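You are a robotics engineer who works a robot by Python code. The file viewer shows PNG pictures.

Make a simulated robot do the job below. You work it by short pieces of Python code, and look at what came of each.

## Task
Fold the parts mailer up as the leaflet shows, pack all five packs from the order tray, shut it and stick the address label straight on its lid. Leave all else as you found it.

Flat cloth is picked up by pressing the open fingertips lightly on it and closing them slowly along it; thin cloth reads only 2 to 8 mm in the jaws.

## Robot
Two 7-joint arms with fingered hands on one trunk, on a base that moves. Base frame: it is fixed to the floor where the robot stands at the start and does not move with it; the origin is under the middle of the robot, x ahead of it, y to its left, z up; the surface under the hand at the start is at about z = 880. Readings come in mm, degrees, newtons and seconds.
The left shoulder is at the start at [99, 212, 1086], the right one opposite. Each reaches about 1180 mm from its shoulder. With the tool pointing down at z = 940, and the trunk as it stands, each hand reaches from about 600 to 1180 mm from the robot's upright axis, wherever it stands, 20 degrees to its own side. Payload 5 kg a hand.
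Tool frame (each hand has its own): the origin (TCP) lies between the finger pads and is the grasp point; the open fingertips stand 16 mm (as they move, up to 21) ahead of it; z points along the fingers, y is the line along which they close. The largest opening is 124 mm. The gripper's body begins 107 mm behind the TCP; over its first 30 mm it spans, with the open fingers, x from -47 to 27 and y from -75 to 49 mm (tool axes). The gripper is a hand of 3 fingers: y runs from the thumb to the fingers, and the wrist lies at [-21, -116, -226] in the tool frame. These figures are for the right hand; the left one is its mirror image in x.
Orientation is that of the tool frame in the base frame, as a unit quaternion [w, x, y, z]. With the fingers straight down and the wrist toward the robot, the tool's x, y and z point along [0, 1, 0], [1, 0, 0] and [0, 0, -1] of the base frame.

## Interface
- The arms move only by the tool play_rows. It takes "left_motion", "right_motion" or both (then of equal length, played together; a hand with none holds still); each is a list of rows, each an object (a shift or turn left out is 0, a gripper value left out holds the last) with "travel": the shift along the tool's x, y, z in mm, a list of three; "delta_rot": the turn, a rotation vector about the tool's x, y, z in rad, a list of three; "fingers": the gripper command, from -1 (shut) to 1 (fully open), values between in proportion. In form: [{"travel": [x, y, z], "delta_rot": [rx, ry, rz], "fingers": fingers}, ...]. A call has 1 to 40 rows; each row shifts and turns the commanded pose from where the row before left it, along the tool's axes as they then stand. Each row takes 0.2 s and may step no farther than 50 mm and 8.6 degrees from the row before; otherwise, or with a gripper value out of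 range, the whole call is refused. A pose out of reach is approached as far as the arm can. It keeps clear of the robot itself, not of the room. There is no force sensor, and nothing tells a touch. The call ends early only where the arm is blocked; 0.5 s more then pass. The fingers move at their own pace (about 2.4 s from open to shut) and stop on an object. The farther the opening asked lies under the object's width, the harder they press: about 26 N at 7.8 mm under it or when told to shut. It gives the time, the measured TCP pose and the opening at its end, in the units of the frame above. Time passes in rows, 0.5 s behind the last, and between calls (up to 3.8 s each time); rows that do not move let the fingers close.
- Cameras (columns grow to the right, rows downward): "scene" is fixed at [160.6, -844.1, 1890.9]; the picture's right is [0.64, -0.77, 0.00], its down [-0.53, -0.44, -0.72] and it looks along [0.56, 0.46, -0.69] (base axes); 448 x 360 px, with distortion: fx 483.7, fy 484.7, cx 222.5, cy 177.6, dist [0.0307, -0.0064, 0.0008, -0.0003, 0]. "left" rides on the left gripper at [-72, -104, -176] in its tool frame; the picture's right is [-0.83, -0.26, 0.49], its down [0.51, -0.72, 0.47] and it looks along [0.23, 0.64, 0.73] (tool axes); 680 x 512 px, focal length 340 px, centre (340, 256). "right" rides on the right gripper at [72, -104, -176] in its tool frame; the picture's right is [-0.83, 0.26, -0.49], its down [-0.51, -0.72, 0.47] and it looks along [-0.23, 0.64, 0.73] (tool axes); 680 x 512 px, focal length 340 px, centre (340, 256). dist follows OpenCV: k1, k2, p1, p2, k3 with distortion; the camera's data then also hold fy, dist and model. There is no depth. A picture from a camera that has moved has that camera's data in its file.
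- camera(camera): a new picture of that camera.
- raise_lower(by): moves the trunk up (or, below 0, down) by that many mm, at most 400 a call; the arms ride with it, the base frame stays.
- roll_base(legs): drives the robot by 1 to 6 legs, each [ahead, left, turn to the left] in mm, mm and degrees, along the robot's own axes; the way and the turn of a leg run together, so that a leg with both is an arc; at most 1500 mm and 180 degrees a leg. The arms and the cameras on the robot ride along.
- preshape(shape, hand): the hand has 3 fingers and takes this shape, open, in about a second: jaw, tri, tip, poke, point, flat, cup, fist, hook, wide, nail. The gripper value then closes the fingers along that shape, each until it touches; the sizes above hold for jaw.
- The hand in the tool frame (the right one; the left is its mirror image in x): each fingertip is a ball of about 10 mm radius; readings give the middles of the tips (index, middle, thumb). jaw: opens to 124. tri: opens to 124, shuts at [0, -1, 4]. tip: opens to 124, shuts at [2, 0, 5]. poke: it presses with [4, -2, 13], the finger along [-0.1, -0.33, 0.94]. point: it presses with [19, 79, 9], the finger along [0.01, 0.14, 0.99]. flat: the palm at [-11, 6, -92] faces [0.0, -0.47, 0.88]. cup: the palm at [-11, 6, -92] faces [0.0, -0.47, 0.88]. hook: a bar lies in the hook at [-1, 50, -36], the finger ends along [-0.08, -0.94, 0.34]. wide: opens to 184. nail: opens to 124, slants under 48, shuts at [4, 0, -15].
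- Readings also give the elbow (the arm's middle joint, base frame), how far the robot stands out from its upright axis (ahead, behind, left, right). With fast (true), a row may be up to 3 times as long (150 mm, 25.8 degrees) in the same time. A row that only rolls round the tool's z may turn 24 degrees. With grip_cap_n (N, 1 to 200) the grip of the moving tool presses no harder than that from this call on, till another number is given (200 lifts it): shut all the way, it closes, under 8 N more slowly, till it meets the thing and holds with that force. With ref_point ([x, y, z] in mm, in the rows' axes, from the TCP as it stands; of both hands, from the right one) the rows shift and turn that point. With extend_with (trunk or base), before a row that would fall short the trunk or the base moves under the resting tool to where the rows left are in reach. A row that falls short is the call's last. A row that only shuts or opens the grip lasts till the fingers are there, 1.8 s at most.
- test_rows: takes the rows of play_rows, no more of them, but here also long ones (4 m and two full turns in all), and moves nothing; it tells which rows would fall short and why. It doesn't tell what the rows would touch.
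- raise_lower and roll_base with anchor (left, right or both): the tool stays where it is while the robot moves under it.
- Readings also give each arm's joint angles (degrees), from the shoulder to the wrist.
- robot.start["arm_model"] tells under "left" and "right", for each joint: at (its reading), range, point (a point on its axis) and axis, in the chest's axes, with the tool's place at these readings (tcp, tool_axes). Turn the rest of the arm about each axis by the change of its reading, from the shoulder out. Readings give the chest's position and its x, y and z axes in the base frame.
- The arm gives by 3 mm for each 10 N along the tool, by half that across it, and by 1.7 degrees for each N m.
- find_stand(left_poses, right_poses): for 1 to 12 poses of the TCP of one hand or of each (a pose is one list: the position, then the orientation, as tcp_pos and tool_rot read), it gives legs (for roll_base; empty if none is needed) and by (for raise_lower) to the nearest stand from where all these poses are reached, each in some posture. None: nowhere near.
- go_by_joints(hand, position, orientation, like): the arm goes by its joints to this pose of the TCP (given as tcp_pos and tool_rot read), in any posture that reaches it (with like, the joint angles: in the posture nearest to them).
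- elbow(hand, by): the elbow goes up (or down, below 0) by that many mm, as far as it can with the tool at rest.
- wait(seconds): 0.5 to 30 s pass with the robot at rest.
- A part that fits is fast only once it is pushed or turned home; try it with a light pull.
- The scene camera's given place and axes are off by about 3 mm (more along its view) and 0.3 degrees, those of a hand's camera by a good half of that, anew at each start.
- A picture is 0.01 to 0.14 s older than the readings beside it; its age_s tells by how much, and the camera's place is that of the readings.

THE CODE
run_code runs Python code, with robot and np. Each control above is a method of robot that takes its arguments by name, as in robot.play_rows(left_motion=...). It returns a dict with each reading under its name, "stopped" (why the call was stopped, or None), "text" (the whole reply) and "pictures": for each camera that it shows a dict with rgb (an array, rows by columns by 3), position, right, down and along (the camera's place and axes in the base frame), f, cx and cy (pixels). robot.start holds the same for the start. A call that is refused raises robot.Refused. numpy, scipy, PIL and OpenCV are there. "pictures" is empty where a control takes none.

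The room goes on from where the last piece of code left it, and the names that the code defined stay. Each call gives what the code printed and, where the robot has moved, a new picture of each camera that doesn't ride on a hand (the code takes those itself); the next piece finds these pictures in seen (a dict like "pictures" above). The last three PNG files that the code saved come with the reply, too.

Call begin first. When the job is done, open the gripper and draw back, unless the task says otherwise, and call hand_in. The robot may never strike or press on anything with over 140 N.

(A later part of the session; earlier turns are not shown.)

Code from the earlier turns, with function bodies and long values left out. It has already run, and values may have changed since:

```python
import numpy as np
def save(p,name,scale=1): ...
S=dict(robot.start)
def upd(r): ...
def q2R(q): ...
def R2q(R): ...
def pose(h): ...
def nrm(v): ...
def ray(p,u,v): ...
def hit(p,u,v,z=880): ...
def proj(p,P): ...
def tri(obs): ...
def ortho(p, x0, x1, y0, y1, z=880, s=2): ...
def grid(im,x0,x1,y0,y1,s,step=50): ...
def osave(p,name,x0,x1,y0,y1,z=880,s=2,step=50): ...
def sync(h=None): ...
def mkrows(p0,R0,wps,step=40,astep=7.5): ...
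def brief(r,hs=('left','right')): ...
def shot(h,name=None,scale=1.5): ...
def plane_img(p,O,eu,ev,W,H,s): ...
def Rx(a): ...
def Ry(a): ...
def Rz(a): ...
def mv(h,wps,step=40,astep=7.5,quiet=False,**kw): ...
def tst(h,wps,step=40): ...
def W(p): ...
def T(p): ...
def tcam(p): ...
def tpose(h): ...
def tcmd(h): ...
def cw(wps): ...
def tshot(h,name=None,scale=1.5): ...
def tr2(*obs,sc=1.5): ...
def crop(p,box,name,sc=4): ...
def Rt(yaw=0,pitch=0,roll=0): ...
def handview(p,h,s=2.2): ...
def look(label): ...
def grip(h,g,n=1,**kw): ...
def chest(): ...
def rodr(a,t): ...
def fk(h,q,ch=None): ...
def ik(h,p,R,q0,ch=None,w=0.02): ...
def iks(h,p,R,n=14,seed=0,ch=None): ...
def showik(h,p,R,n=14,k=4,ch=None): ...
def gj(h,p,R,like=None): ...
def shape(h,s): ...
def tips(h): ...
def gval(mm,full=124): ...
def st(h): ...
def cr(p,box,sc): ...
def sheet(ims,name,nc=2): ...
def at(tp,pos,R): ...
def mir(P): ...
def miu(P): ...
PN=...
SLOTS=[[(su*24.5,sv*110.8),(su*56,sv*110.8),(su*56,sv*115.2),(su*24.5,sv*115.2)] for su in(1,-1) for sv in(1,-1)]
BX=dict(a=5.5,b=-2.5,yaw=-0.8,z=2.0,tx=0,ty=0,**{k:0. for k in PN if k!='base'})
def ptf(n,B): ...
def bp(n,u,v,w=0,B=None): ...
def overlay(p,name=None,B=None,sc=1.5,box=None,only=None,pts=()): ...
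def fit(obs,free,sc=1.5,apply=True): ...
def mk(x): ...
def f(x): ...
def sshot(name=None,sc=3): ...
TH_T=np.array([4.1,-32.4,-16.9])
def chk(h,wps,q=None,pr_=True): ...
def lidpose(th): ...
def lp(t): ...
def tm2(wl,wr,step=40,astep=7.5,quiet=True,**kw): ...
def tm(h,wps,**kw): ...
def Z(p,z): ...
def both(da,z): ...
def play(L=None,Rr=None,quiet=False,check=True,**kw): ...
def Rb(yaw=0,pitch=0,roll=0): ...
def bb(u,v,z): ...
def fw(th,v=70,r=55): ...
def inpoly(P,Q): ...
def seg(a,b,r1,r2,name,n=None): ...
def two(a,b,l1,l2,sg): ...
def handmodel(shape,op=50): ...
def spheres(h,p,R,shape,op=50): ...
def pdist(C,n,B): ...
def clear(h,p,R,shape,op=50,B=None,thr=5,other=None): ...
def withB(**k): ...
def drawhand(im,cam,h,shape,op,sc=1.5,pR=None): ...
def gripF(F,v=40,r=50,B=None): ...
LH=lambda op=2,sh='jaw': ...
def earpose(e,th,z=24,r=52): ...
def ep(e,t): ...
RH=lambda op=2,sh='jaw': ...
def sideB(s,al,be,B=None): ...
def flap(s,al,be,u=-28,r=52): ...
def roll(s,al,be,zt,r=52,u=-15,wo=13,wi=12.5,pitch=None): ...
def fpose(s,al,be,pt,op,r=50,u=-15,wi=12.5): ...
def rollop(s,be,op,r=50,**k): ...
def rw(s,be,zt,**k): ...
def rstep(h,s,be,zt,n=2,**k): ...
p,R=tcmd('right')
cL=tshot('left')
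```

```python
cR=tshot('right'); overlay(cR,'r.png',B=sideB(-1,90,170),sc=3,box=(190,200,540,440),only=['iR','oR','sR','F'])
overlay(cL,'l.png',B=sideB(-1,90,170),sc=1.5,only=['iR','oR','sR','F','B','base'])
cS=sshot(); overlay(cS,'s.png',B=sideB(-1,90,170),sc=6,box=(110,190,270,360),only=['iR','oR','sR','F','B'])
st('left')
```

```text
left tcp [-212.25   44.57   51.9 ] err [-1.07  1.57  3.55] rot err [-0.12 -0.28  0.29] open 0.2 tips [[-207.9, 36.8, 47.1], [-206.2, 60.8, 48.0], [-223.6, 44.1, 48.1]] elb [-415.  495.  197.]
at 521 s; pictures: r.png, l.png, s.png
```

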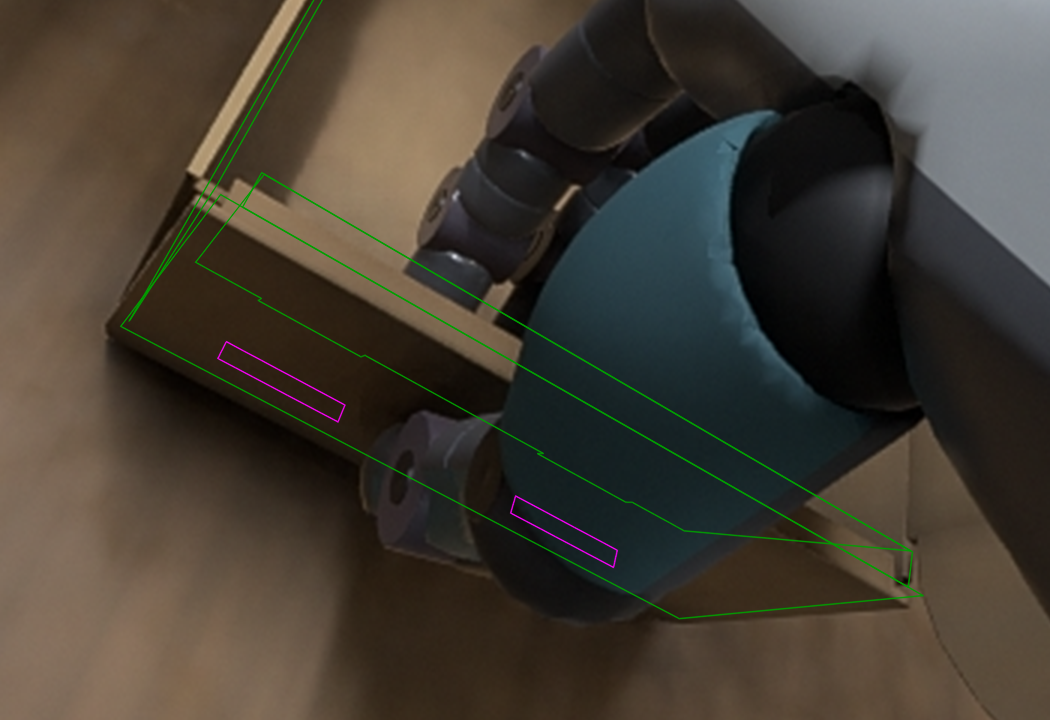

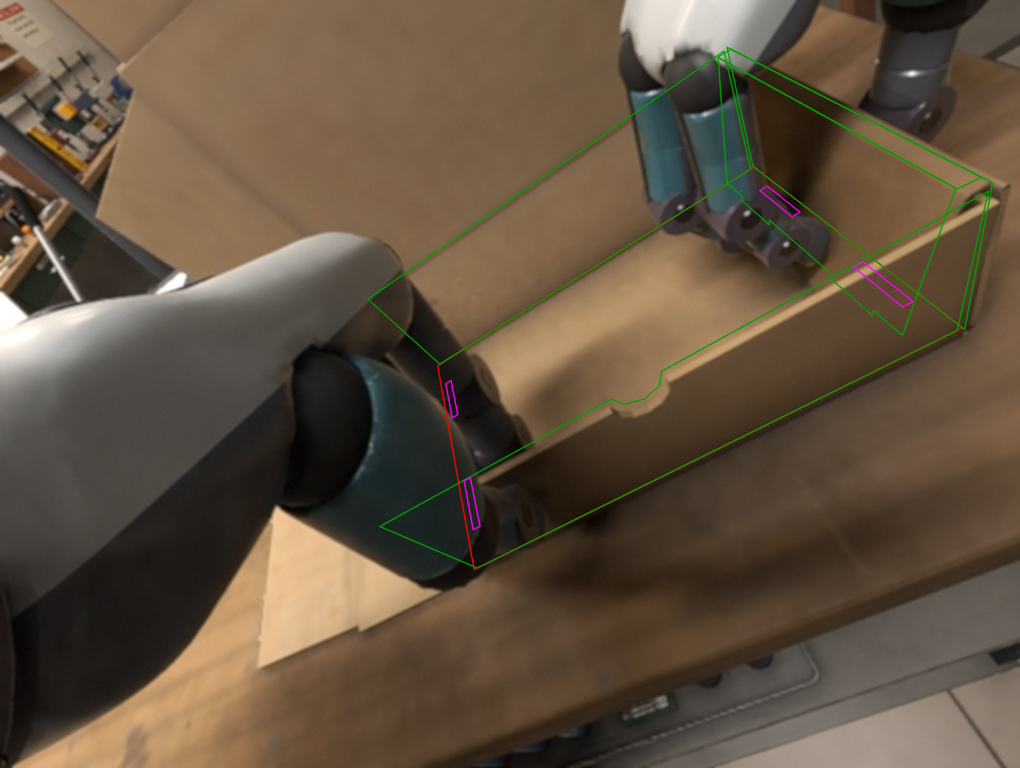

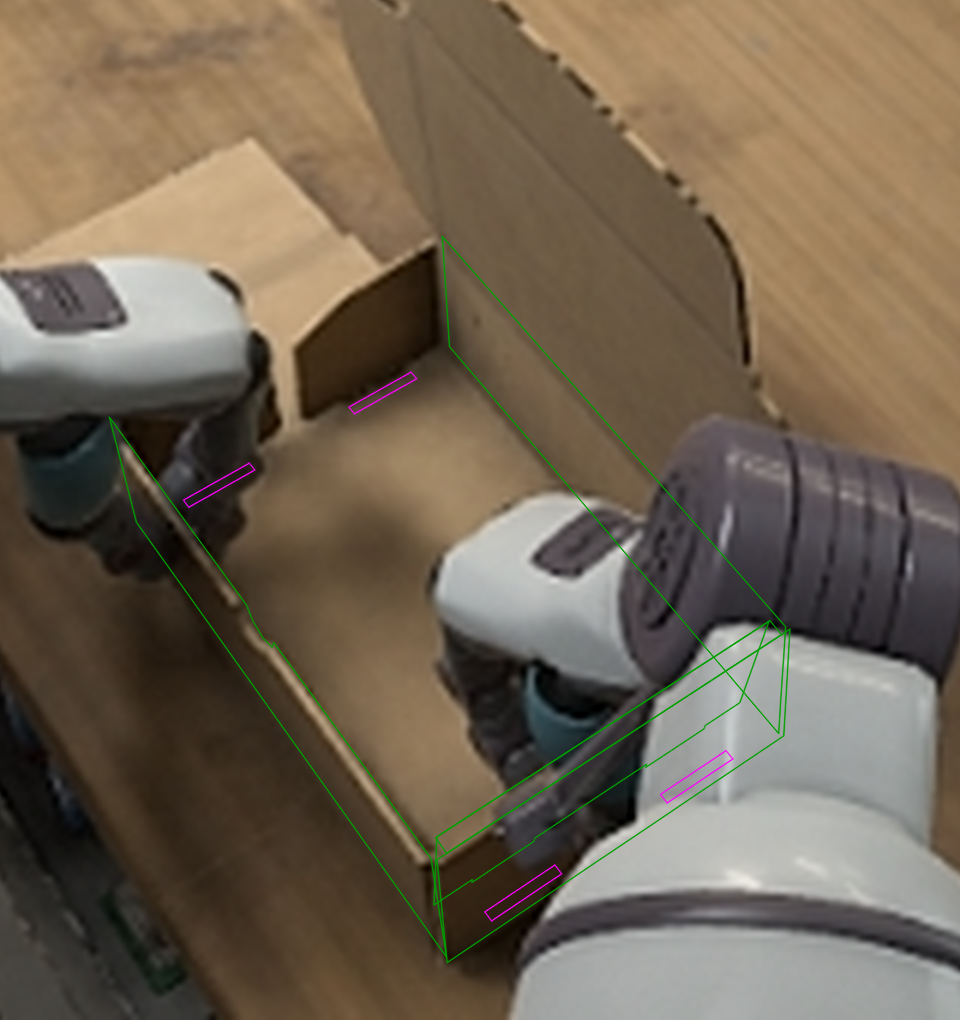

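```python
R=Rb(90,0)
tm('right',[(np.array([-149.9,-131.5,39]),R,gval(31),3)],step=10); st('right')
tm('right',[(np.array([-149.9,-131.5,20.5]),R,gval(31),4)],step=10); st('right')
tm('right',[(np.array([-149.9,-133,20.5]),R,gval(22),2)],step=10); st('right')
tm('right',[(np.array([-149.9,-135.5,21.5]),R,gval(10),3)],step=10,grip_cap_n=200); st('right')
cL=tshot('left'); crop_=overlay(cL,'l.png',B=sideB(-1,90,175),sc=3,box=(400,0,680,260),only=[ 'sR'])
```

```text
right tcp [-149.61 -130.     39.2 ] err [0.29 1.5  0.2 ] rot err [-0.1  -0.13  0.05] open 31.4 tips [[-156.7, -106.1, 34.6], [-133.3, -106.7, 35.5], [-150.1, -155.7, 36.4]] elb [-457. -533.  200.]
right tcp [-149.5 -130.9   20.1] err [ 0.4  0.6 -0.4] rot err [-0.23 -0.03  0.05] open 30.6 tips [[-158.8, -108.0, 16.4], [-133.2, -107.6, 16.3], [-149.3, -153.1, 17.5]] elb [-465. -534.  189.]
right tcp [-149.78 -134.46   20.3 ] err [ 0.12 -1.46 -0.2 ] rot err [-0.23 -0.03 -0.06] open 25.4 tips [[-157.8, -115.8, 17.0], [-133.7, -113.8, 17.6], [-150.3, -155.1, 18.3]] elb [-460. -534.  189.]
right tcp [-149.97 -135.84   18.9 ] err [-0.07 -0.34 -2.6 ] rot err [-0.11 -0.01 -0.06] open 21.7 tips [[-158.1, -119.5, 15.4], [-134.5, -119.1, 15.8], [-149.8, -152.4, 16.8]] elb [-462. -537.  188.]
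at 526 s; pictures: scene, l.png
```

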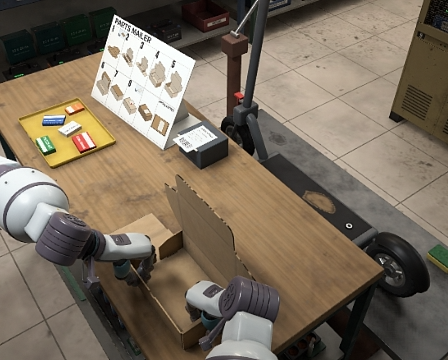

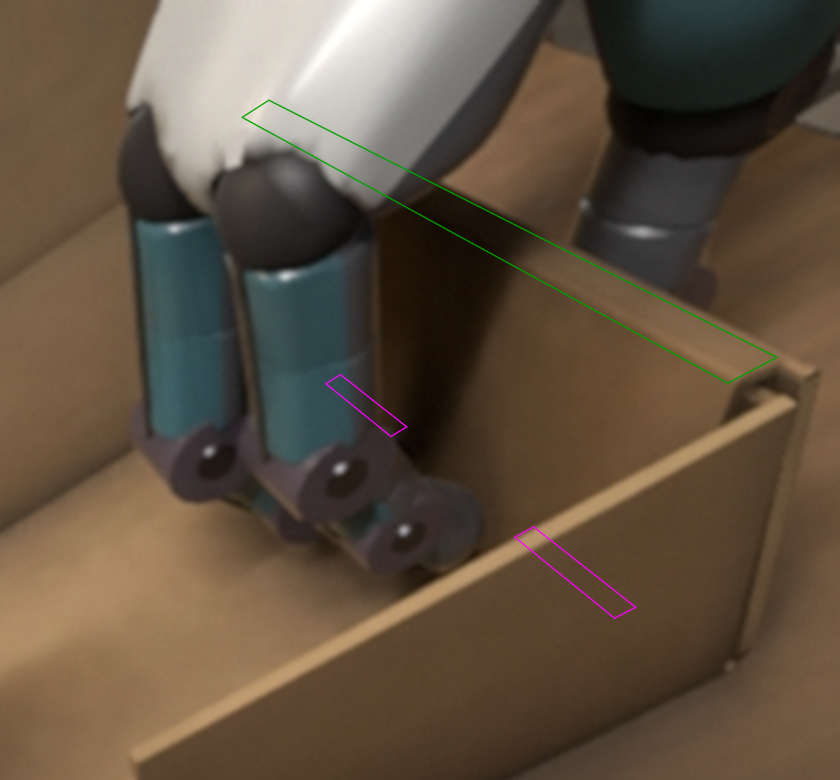

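```python
grip('right',-1,3); st('right')
tm('right',[(np.array([-149.9,-138,21.5]),R,-1,3)],step=10); st('right'); st('left')
cL=tshot('left'); crop_=overlay(cL,'l.png',B=sideB(-1,90,175),sc=3,box=(400,0,680,260),only=[ 'sR'])
cR=tshot('right'); overlay(cR,'r.png',B=sideB(-1,90,170),sc=3,box=(170,170,570,440),only=[ 'sR'])
```

```text
right tcp [-149.84 -137.25   20.2 ] err [ 0.06 -1.75 -1.3 ] rot err [-0.47  0.06 -0.19] open 13.7 tips [[-157.5, -126.0, 17.0], [-133.6, -125.7, 17.3], [-148.5, -149.9, 18.2]] elb [-464. -537.  190.]
right tcp [-148.54 -137.97   20.2 ] err [ 1.36  0.03 -1.3 ] rot err [-0.34 -0.04 -0.06] open 13.2 tips [[-157.0, -126.1, 16.8], [-133.0, -125.6, 17.3], [-147.7, -150.1, 18.5]] elb [-464. -537.  190.]
left tcp [-211.08   46.18   53.5 ] err [0.09 3.18 5.15] rot err [-0.05 -0.19  0.55] open 0.2 tips [[-206.7, 38.4, 48.6], [-204.5, 62.3, 51.0], [-222.5, 45.7, 49.8]] elb [-416.  493.  199.]
at 528 s; pictures: scene, l.png, r.png
```

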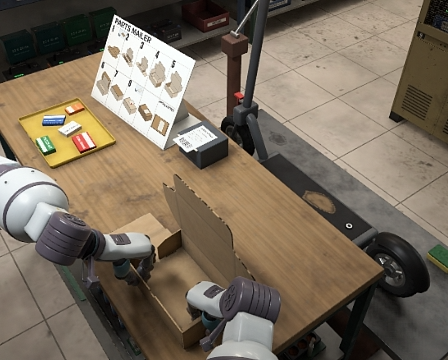

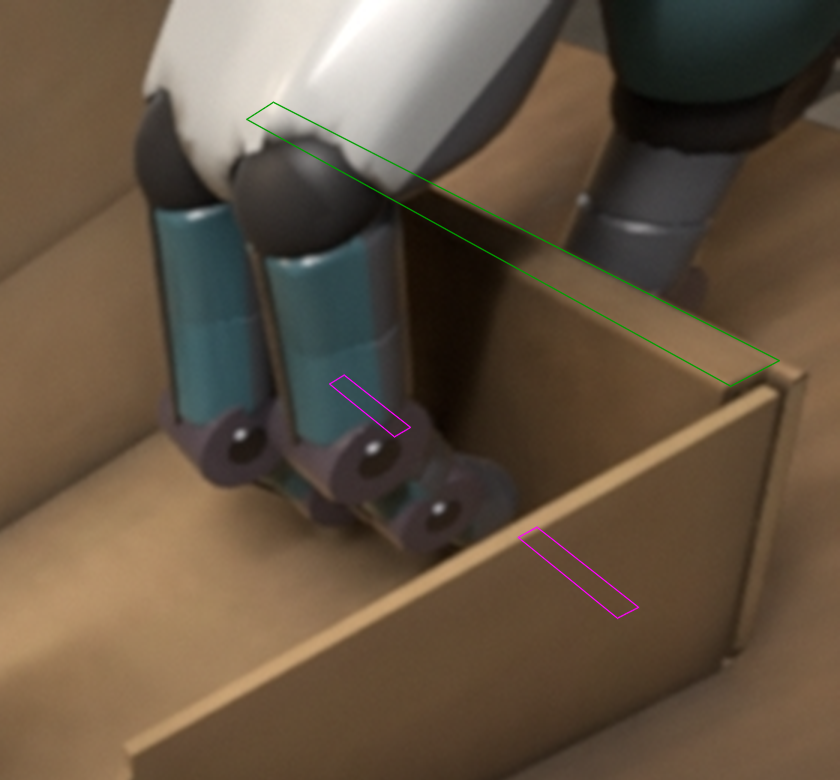

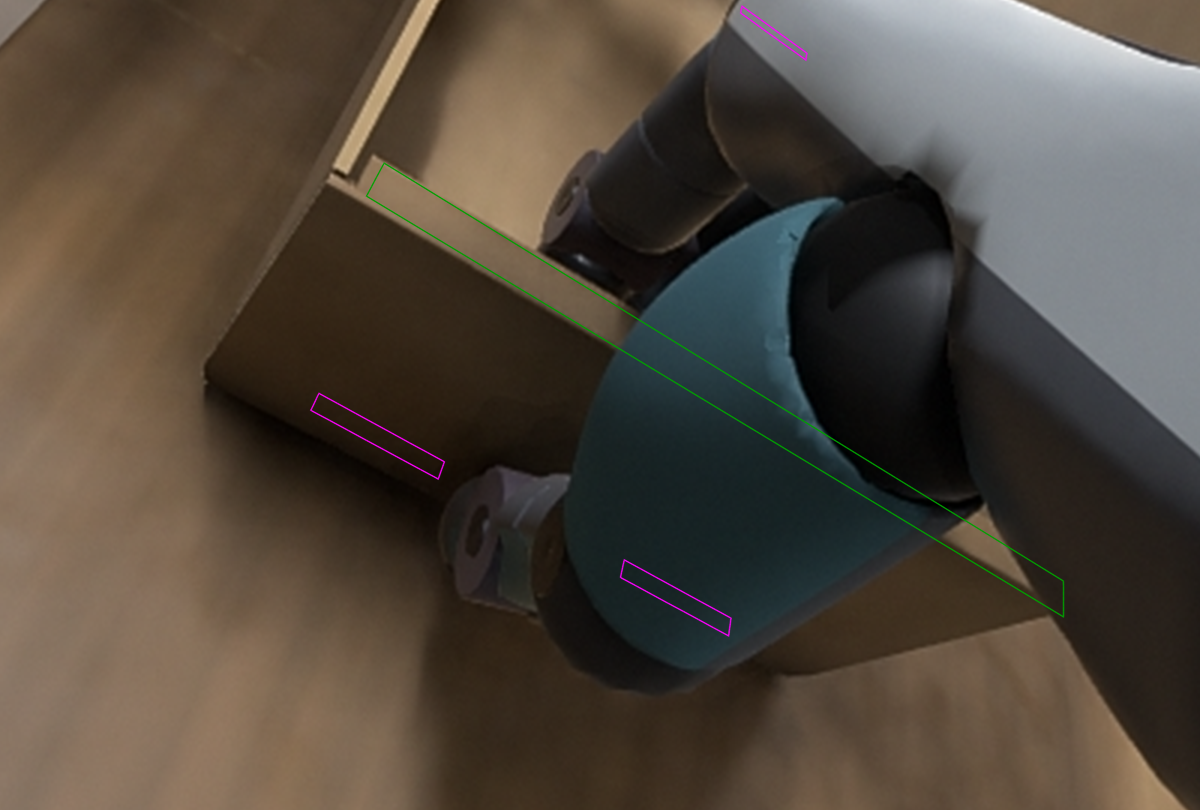

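```python
tm('right',[(np.array([-149.9,-138,21.5]),R,gval(45),5)],step=10); st('right')
tm('right',[(np.array([-149.9,-138,120]),R,gval(45))],step=25); st('right'); st('left')
cL=tshot('left'); crop_=overlay(cL,'l.png',B=sideB(-1,90,180),sc=3,box=(400,0,680,260),only=[ 'sR'])
cR=tshot('right','r.png')
```

```text
right tcp [-150.22 -136.52   21.  ] err [-0.32  1.48 -0.5 ] rot err [-0.22 -0.14  0.05] open 43.6 tips [[-158.0, -104.8, 16.0], [-135.3, -104.5, 15.7], [-150.9, -169.7, 17.8]] elb [-464. -537.  190.]
right tcp [-150.44 -136.47  120.1 ] err [-0.54  1.53  0.1 ] rot err [-0.22 -0.14  0.05] open 43.6 tips [[-158.2, -104.7, 115.1], [-135.5, -104.4, 114.8], [-151.1, -169.7, 116.9]] elb [-445. -539.  231.]
left tcp [-211.02   45.47   53.5 ] err [0.15 2.47 5.15] rot err [-0.05 -0.19  0.55] open 0.2 tips [[-206.7, 37.7, 48.6], [-204.0, 61.1, 49.9], [-222.4, 45.0, 49.8]] elb [-415.  494.  199.]
at 532 s; pictures: scene, l.png, r.png
```

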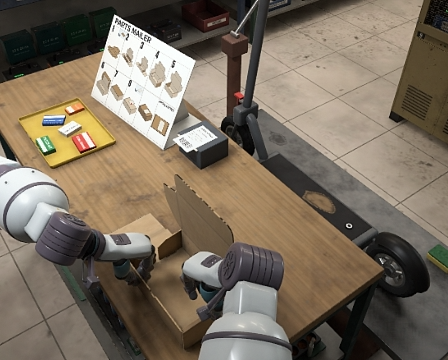

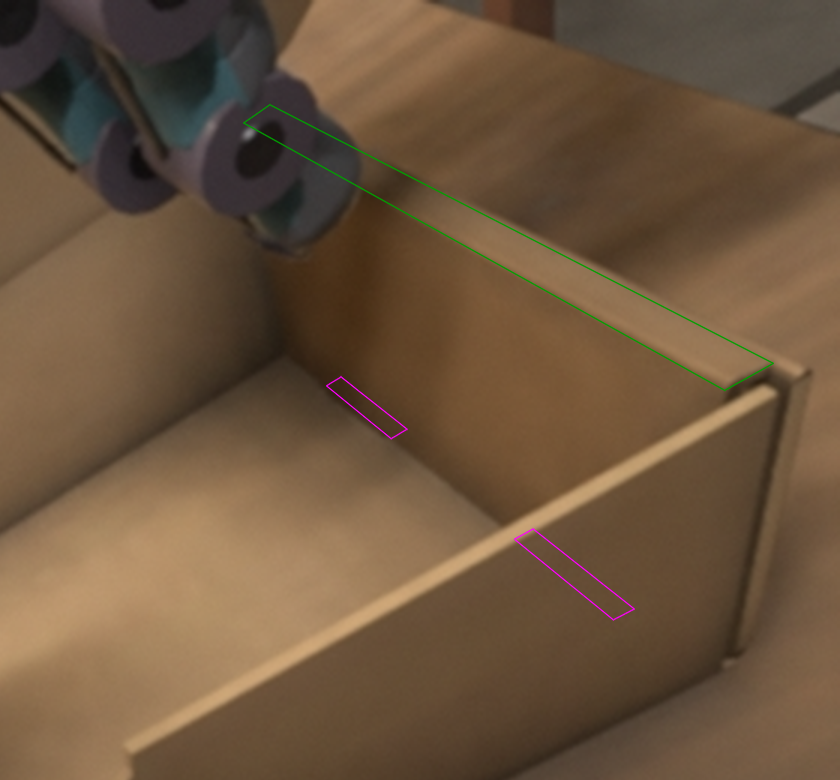

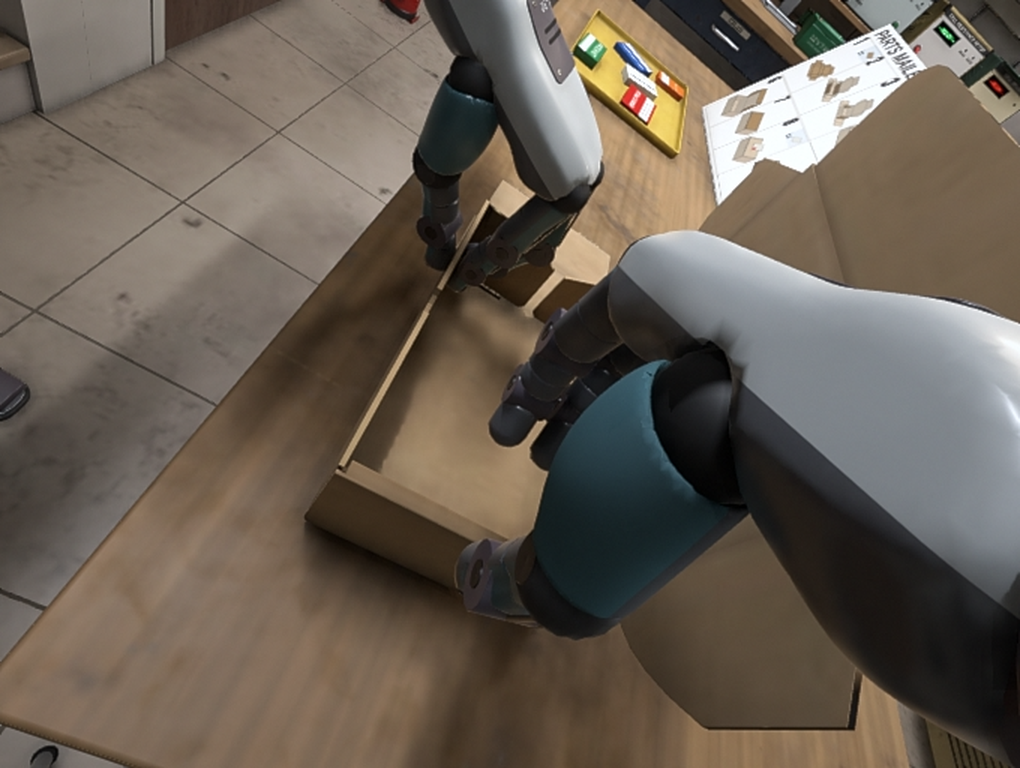

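```python
BX.update(oR=90,sR=90,iR=90,F=90,eFR=90,eBR=90)
grip('left',gval(40),3); st('left')
p,R=tcmd('left')
tm('left',[(p+[0,0,80],R,gval(40))],step=25); st('left')
for al in (6,8,10,12,15):
    p,R=flap(1,al,0); print(al,np.round(p,1),clear('left',p,R,'nail',42,B=sideB(1,al,0),thr=4))
print(TH_T)
cL=tshot('left'); overlay(cL,'l.png',only=['F','B','base','sR','oL','iL'])
cR=tshot('right'); overlay(cR,'r.png',only=['F','B','base','sR','oL','iL'])
```

```text
left tcp [-211.55   43.81   49.2 ] err [-0.38  0.81  0.85] rot err [0.01 0.07 0.23] open 40.7 tips [[-182.7, 36.0, 45.7], [-182.0, 59.5, 46.4], [-241.9, 44.0, 44.7]] elb [-420.  492.  198.]
left tcp [-212.41   44.84  128.6 ] err [-1.24  1.84  0.25] rot err [0.01 0.07 0.23] open 40.7 tips [[-183.6, 37.1, 125.1], [-182.9, 60.6, 125.8], [-242.7, 45.0, 124.1]] elb [-397.  490.  234.]
6 [-153.8  193.6    4.9] t2-iL:2 t3-iL:1 tT-iL:1 t2-table:-11 t3-table:-9 tT-table:-8
8 [-153.8  193.4    9.2] t2-iL:2 t3-iL:1 tT-iL:1 t2-table:-6 t3-table:-4 tT-table:-3
10 [-153.8  193.1   13.5] t2-iL:2 t3-iL:1 tT-iL:1 t2-table:-1 t3-table:1 tT-table:2
12 [-153.8  192.7   17.8] t2-iL:3 t3-iL:2 tT-iL:1
15 [-153.8  191.7   24.2] t2-iL:4 t3-iL:2 tT-iL:1
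[  4.1 -32.4 -16.9]
at 535 s; pictures: scene, l.png, r.png
```

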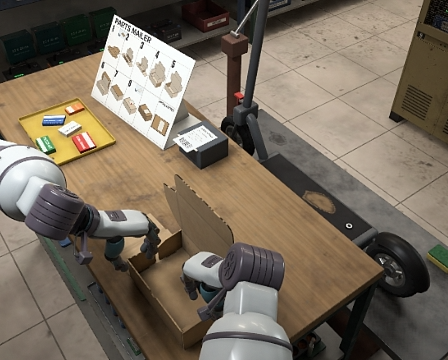

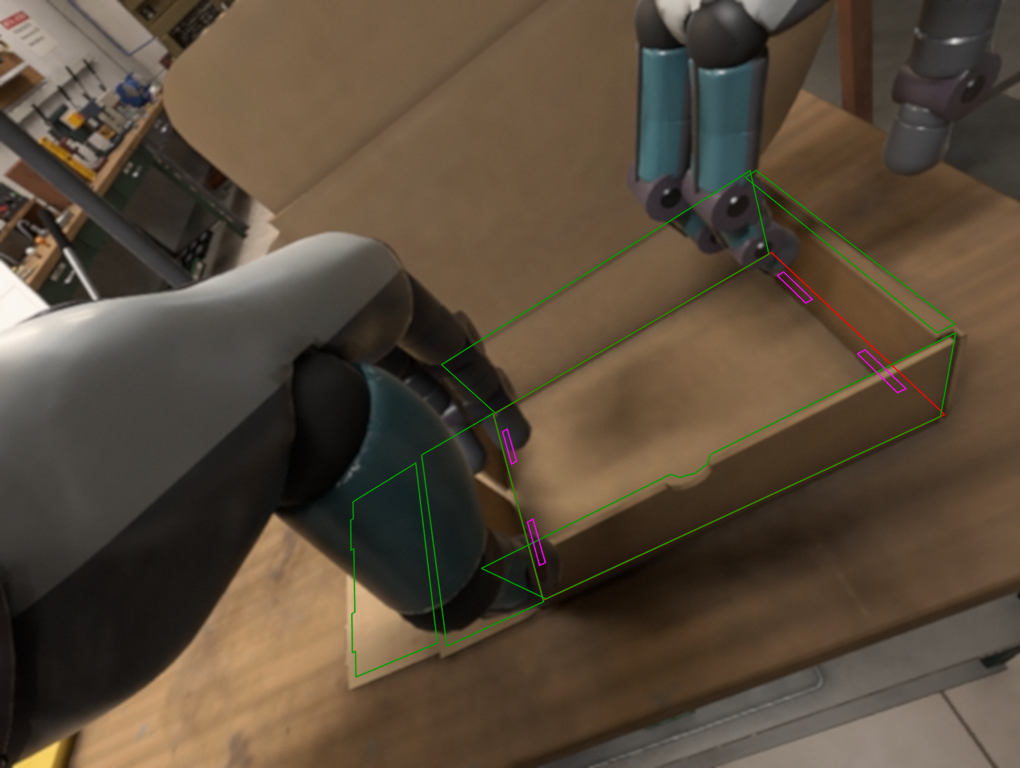

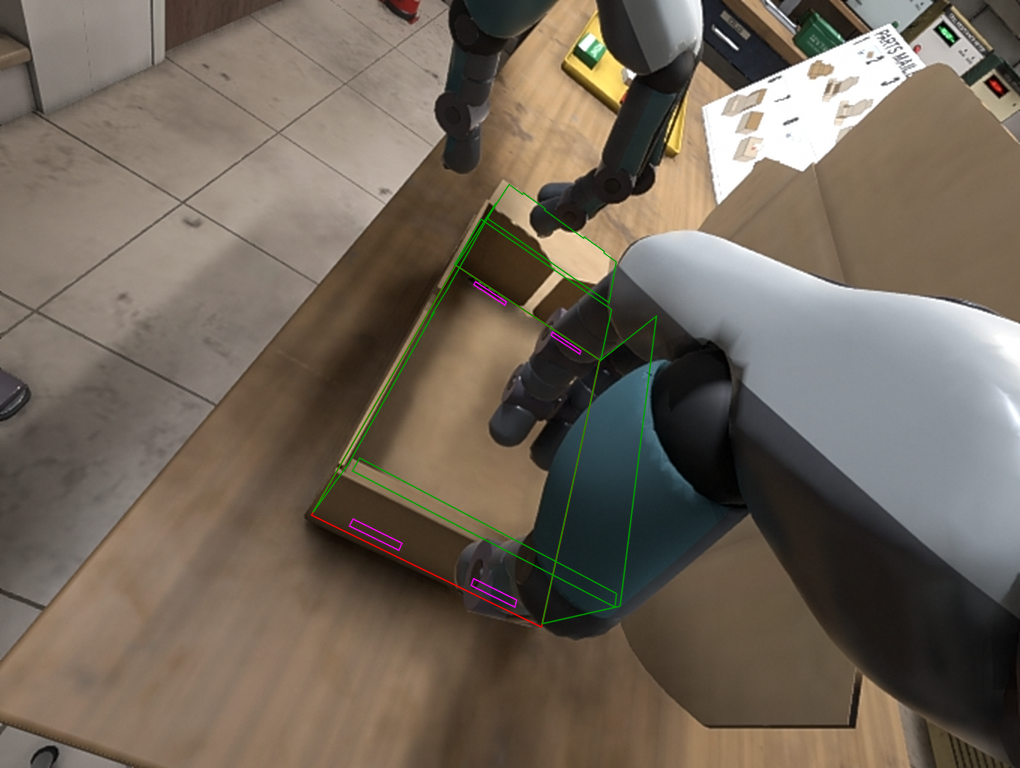

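```python
print(np.round(S['left_joints']) if 'left_joints' in S else [k for k in S])
p12,R12=flap(1,12,0)
tm('left',[(np.array([-212,120,150.]),Rb(-20,5),gval(42)),(p12+[0,60,110],R12,gval(42))]); shape('left','nail'); grip('left',gval(42),2); st('left')
pg,Rg=gripF(90,-65,50)
tm('right',[(np.array([-190,-130,135.]),Rb(60,0),gval(45)),(pg+[0,0,80],Rg,gval(45))]); st('right')
cL=tshot('left'); overlay(cL,'l.png',only=['F','B','base','sR','oL','iL'])
cR=tshot('right'); overlay(cR,'r.png',only=['F','B','base','sR','oL','iL'])
```

```text
['stopped', 'text', 'time_s', 'left_tcp_pos', 'left_tool_rot', 'left_opening', 'left_shape', 'left_fingertips', 'left_joint angles', 'left_elbow', 'right_tcp_pos', 'right_tool_rot', 'right_opening', 'right_shape', 'right_fingertips', 'right_joint angles', 'right_elbow', 'trunk travel left (down, up)', 'robot x, y, heading', 'stands out', 'chest position', 'chest axes', 'pictures', 'arm_model', "left joints allow a turn about the tool's z of", "right joints allow a turn about the tool's z of", 'right hand out of reach, approached as far as the arm can']
left tcp [-155.3   253.57  126.9 ] err [-1.48  0.89 -0.91] rot err [-0.04  0.13 -0.09] open 41.0 tips [[-158.8, 234.7, 153.3], [-142.1, 285.8, 174.4], [-158.2, 288.5, 125.8]] elb [-554.  621.  223.]
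right tcp [-212.5   -86.92  133.6 ] err [ 0.26  0.19 -0.9 ] rot err [ 0.13 -0.39 -0.18] open 43.6 tips [[-180.7, -79.3, 128.9], [-180.5, -102.0, 128.6], [-245.7, -86.1, 130.1]] elb [-430. -519.  230.]
at 545 s; pictures: scene, l.png, r.png
```

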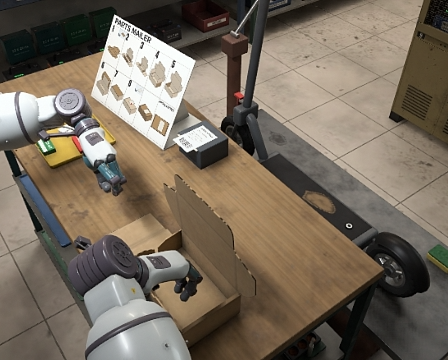

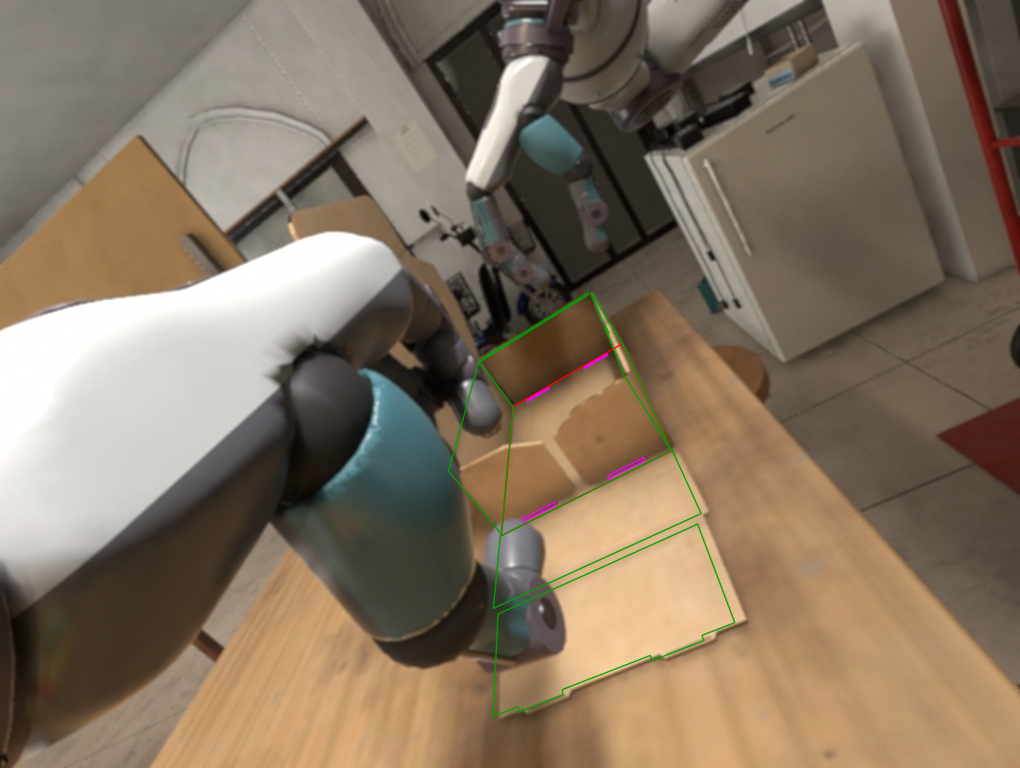

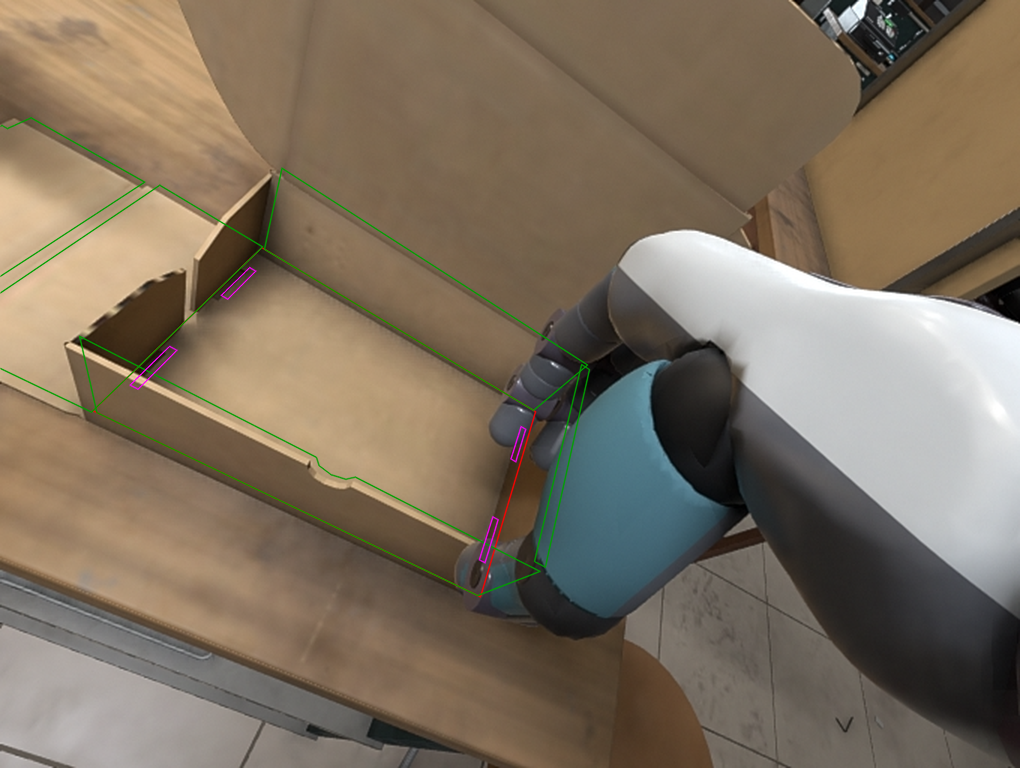

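```python
fit([(cR,'F',-150,117,68,344),(cR,'F',-77,117,88,416),(cR,'B',150.5,117,273,172),(cR,'F',-150,10,309,462),(cR,'F',-150,-10,353,481),
     (cL,'iL',-71,270.5,746,620),(cL,'oL',-78,193,708,511),(cL,'iL',71,270.5,500,717)],['a','b','yaw'])
pg,Rg=gripF(90,-65,50)
print(pg, clear('right',pg,Rg,'jaw',44))
tm('right',[(pg+[0,0,40],Rg,gval(45)),(pg,Rg,gval(45))],step=20); st('right')
grip('right',-1,3,grip_cap_n=26); st('right')
cR=tshot('right'); overlay(cR,'r.png',only=['F','B','base','sR','oL','iL'])
```

```text
{'a': -137.0, 'b': -21.5, 'yaw': -0.2} res [[1.0, -2.0], [0.0, 2.0], [1.0, -3.0], [2.0, 0.0], [-3.0, 1.0], [0.0, -1.0], [1.0, -0.0], [1.0, -0.0]]
[-215.64  -86.22   54.5 ] 
right tcp [-213.67  -85.45   51.8 ] err [ 1.96  0.77 -2.7 ] rot err [ 0.23  0.11 -0.  ] open 43.6 tips [[-182.0, -77.4, 46.9], [-181.5, -100.1, 46.5], [-246.9, -85.0, 48.6]] elb [-448. -528.  191.]
right tcp [-213.14  -85.53   52.  ] err [ 2.5   0.69 -2.5 ] rot err [ 0.23  0.11 -0.  ] open 0.1 tips [[-208.4, -80.3, 48.3], [-207.4, -100.3, 47.6], [-225.3, -86.2, 48.4]] elb [-450. -527.  193.]
at 550 s; pictures: scene, r.png
```

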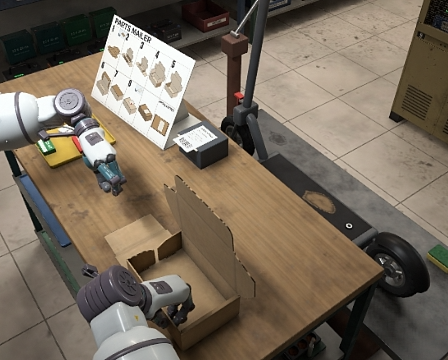

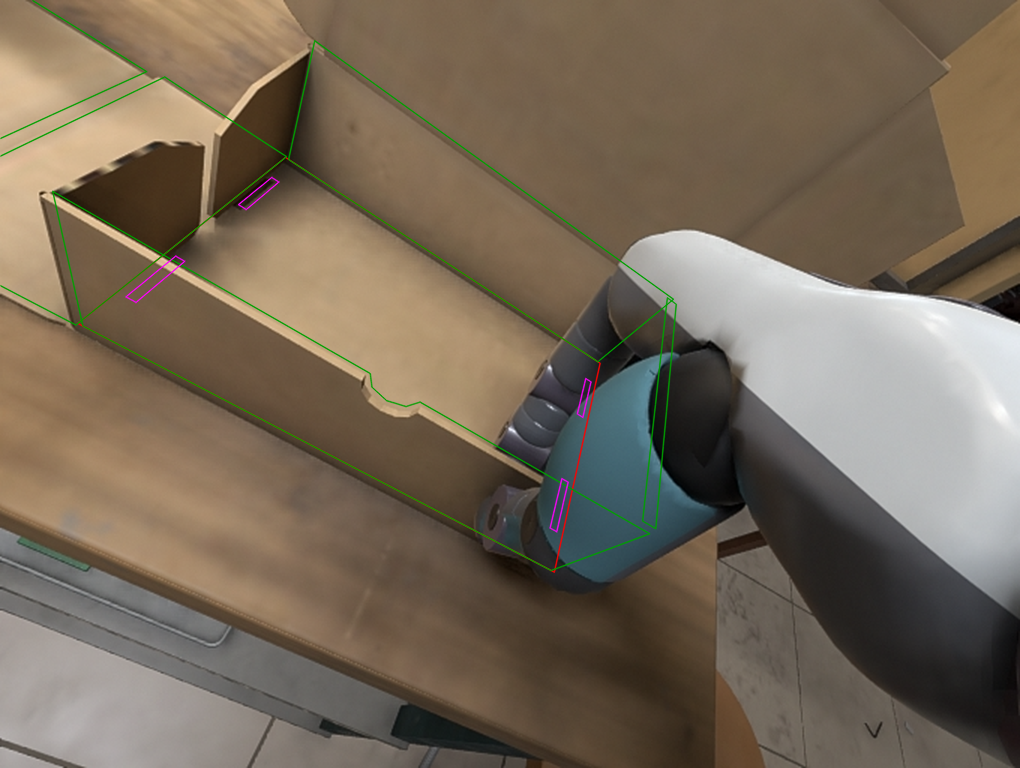

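```python
pg0,Rg0=tcmd('right')
piv=bp('base',78.4,0,-1.4)
def tiltpose(t,f=0.8):
    Q=Rz(BX['yaw'])@Ry(t)@Rz(-BX['yaw']); Qf=Rz(BX['yaw'])@Ry(t*f)@Rz(-BX['yaw'])
    return piv+Q@(pg0-piv),Qf@Rg0
def tiltB(t):
    Q=Rz(BX['yaw'])@Ry(t)@Rz(-BX['yaw']); c=piv+Q@(bp('base',0,0,0)-piv)
    B=dict(BX); B.update(a=c[0],b=c[1],z=c[2],ty=t); return B
tm('right',[(*tiltpose(t),-1) for t in (4,8,12,16)],step=10); st('right')
cL=tshot('left'); overlay(cL,'l.png',B=tiltB(16),only=['F','B','base','sR','oL','iL'])
```

```text
right tcp [-194.03  -85.53   92.9 ] err [ 0.54  0.76 -2.71] rot err [0.2  0.06 0.06] open 0.0 tips [[-190.3, -80.3, 88.3], [-189.4, -100.3, 87.4], [-206.6, -86.2, 92.1]] elb [-419. -503.  220.]
at 552 s; pictures: scene, l.png
```

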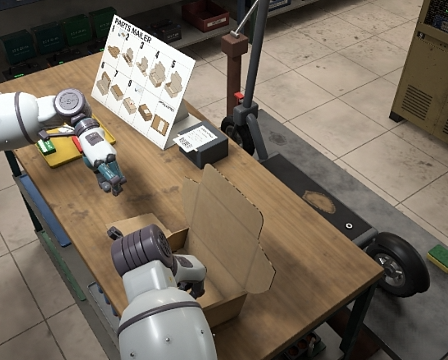

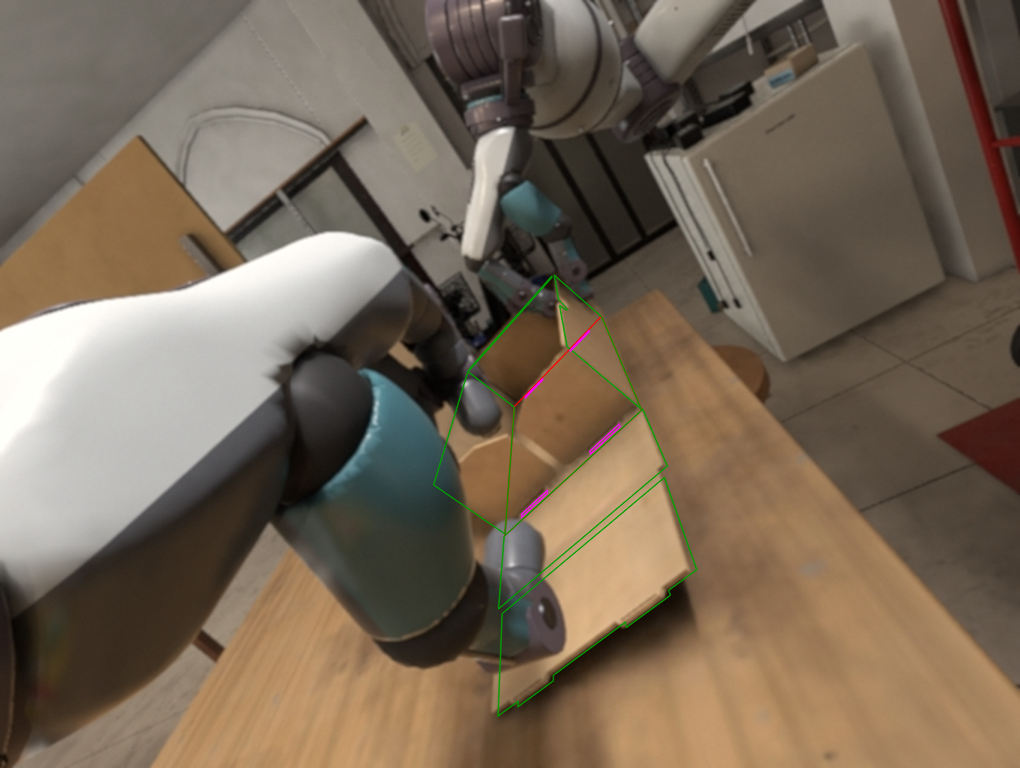

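```python
p,R=flap(1,12,0,u=-42)
for d in (60,40,20,0): print(d,clear('left',p+[0,d,0],R,'nail',42,B=tiltB(16),thr=5))
tm('left',[(p+[0,60,30],R,gval(42)),(p+[0,55,1.5],R,gval(42))],step=25); st('left')
tm('left',[(p+[0,0,1.0],R,gval(42))],step=15); st('left')
cL=tshot('left'); overlay(cL,'l.png',B=tiltB(16),only=['F','B','base','sR','oL','iL'])
```

```text
60 iT-iL:-0 t2-table:4
40 iT-iL:-0 t2-table:4
20 iT-iL:-0 t2-table:4
0 iT-oL:0 iT-sL:-0 iT-iL:1 t2-iL:1 t3-iL:4 t2-table:4
left tcp [-174.66  249.82   21.  ] err [-1.7   0.73  1.69] rot err [-0.24 -0.05  0.21] open 41.2 tips [[-177.9, 230.1, 49.1], [-162.0, 282.3, 68.4], [-177.9, 285.3, 19.1]] elb [-571.  617.  188.]
left tcp [-174.31  195.75   19.7 ] err [-1.35  1.66  0.89] rot err [0.22 0.12 0.18] open 42.8 tips [[-177.8, 175.6, 48.3], [-161.5, 227.9, 67.4], [-178.9, 231.4, 17.8]] elb [-560.  602.  181.]
at 555 s; pictures: scene, l.png
```

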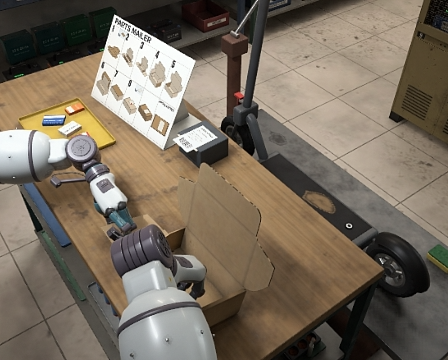

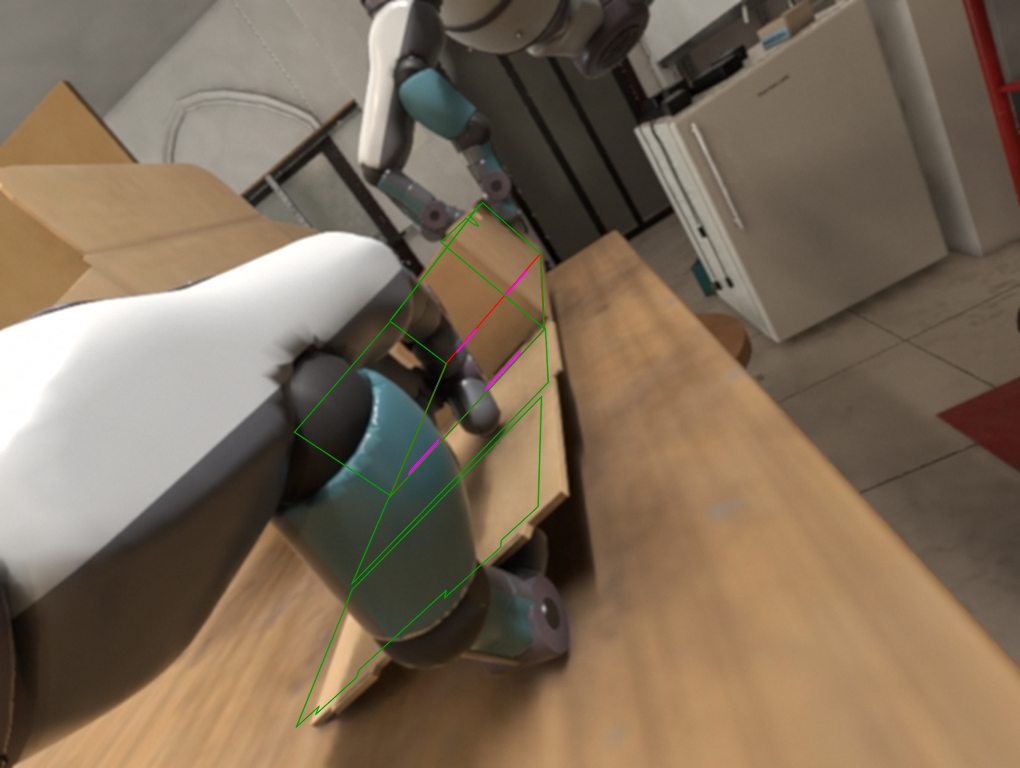

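```python
wl=[];wr=[]
for t,al in ((12,13),(8,14),(4,15),(0,16)):
    wr.append((*tiltpose(t),-1)); wl.append((*flap(1,al,0,u=-42),gval(42)))
tm2(wl,wr,step=8); st('left'); st('right')
cL=tshot('left'); overlay(cL,'l.png',B=sideB(1,16,0),only=['F','B','base','sR','oL','iL'])
cR=tshot('right'); overlay(cR,'r.png',B=sideB(1,16,0),only=['F','B','base','sR','oL','iL'])
```

```text
left tcp [-173.93  194.61   25.6 ] err [-0.97  1.9  -0.74] rot err [-0.17  0.18  0.18] open 41.6 tips [[-177.1, 173.5, 52.3], [-161.1, 226.1, 73.6], [-178.5, 230.3, 24.2]] elb [-556.  606.  184.]
right tcp [-216.66  -83.69   52.4 ] err [-1.02  2.53 -2.1 ] rot err [ 0.07  0.09 -0.32] open 0.0 tips [[-211.6, -74.4, 48.3], [-211.0, -98.5, 48.1], [-228.4, -82.3, 50.4]] elb [-446. -526.  196.]
at 557 s; pictures: scene, l.png, r.png
```

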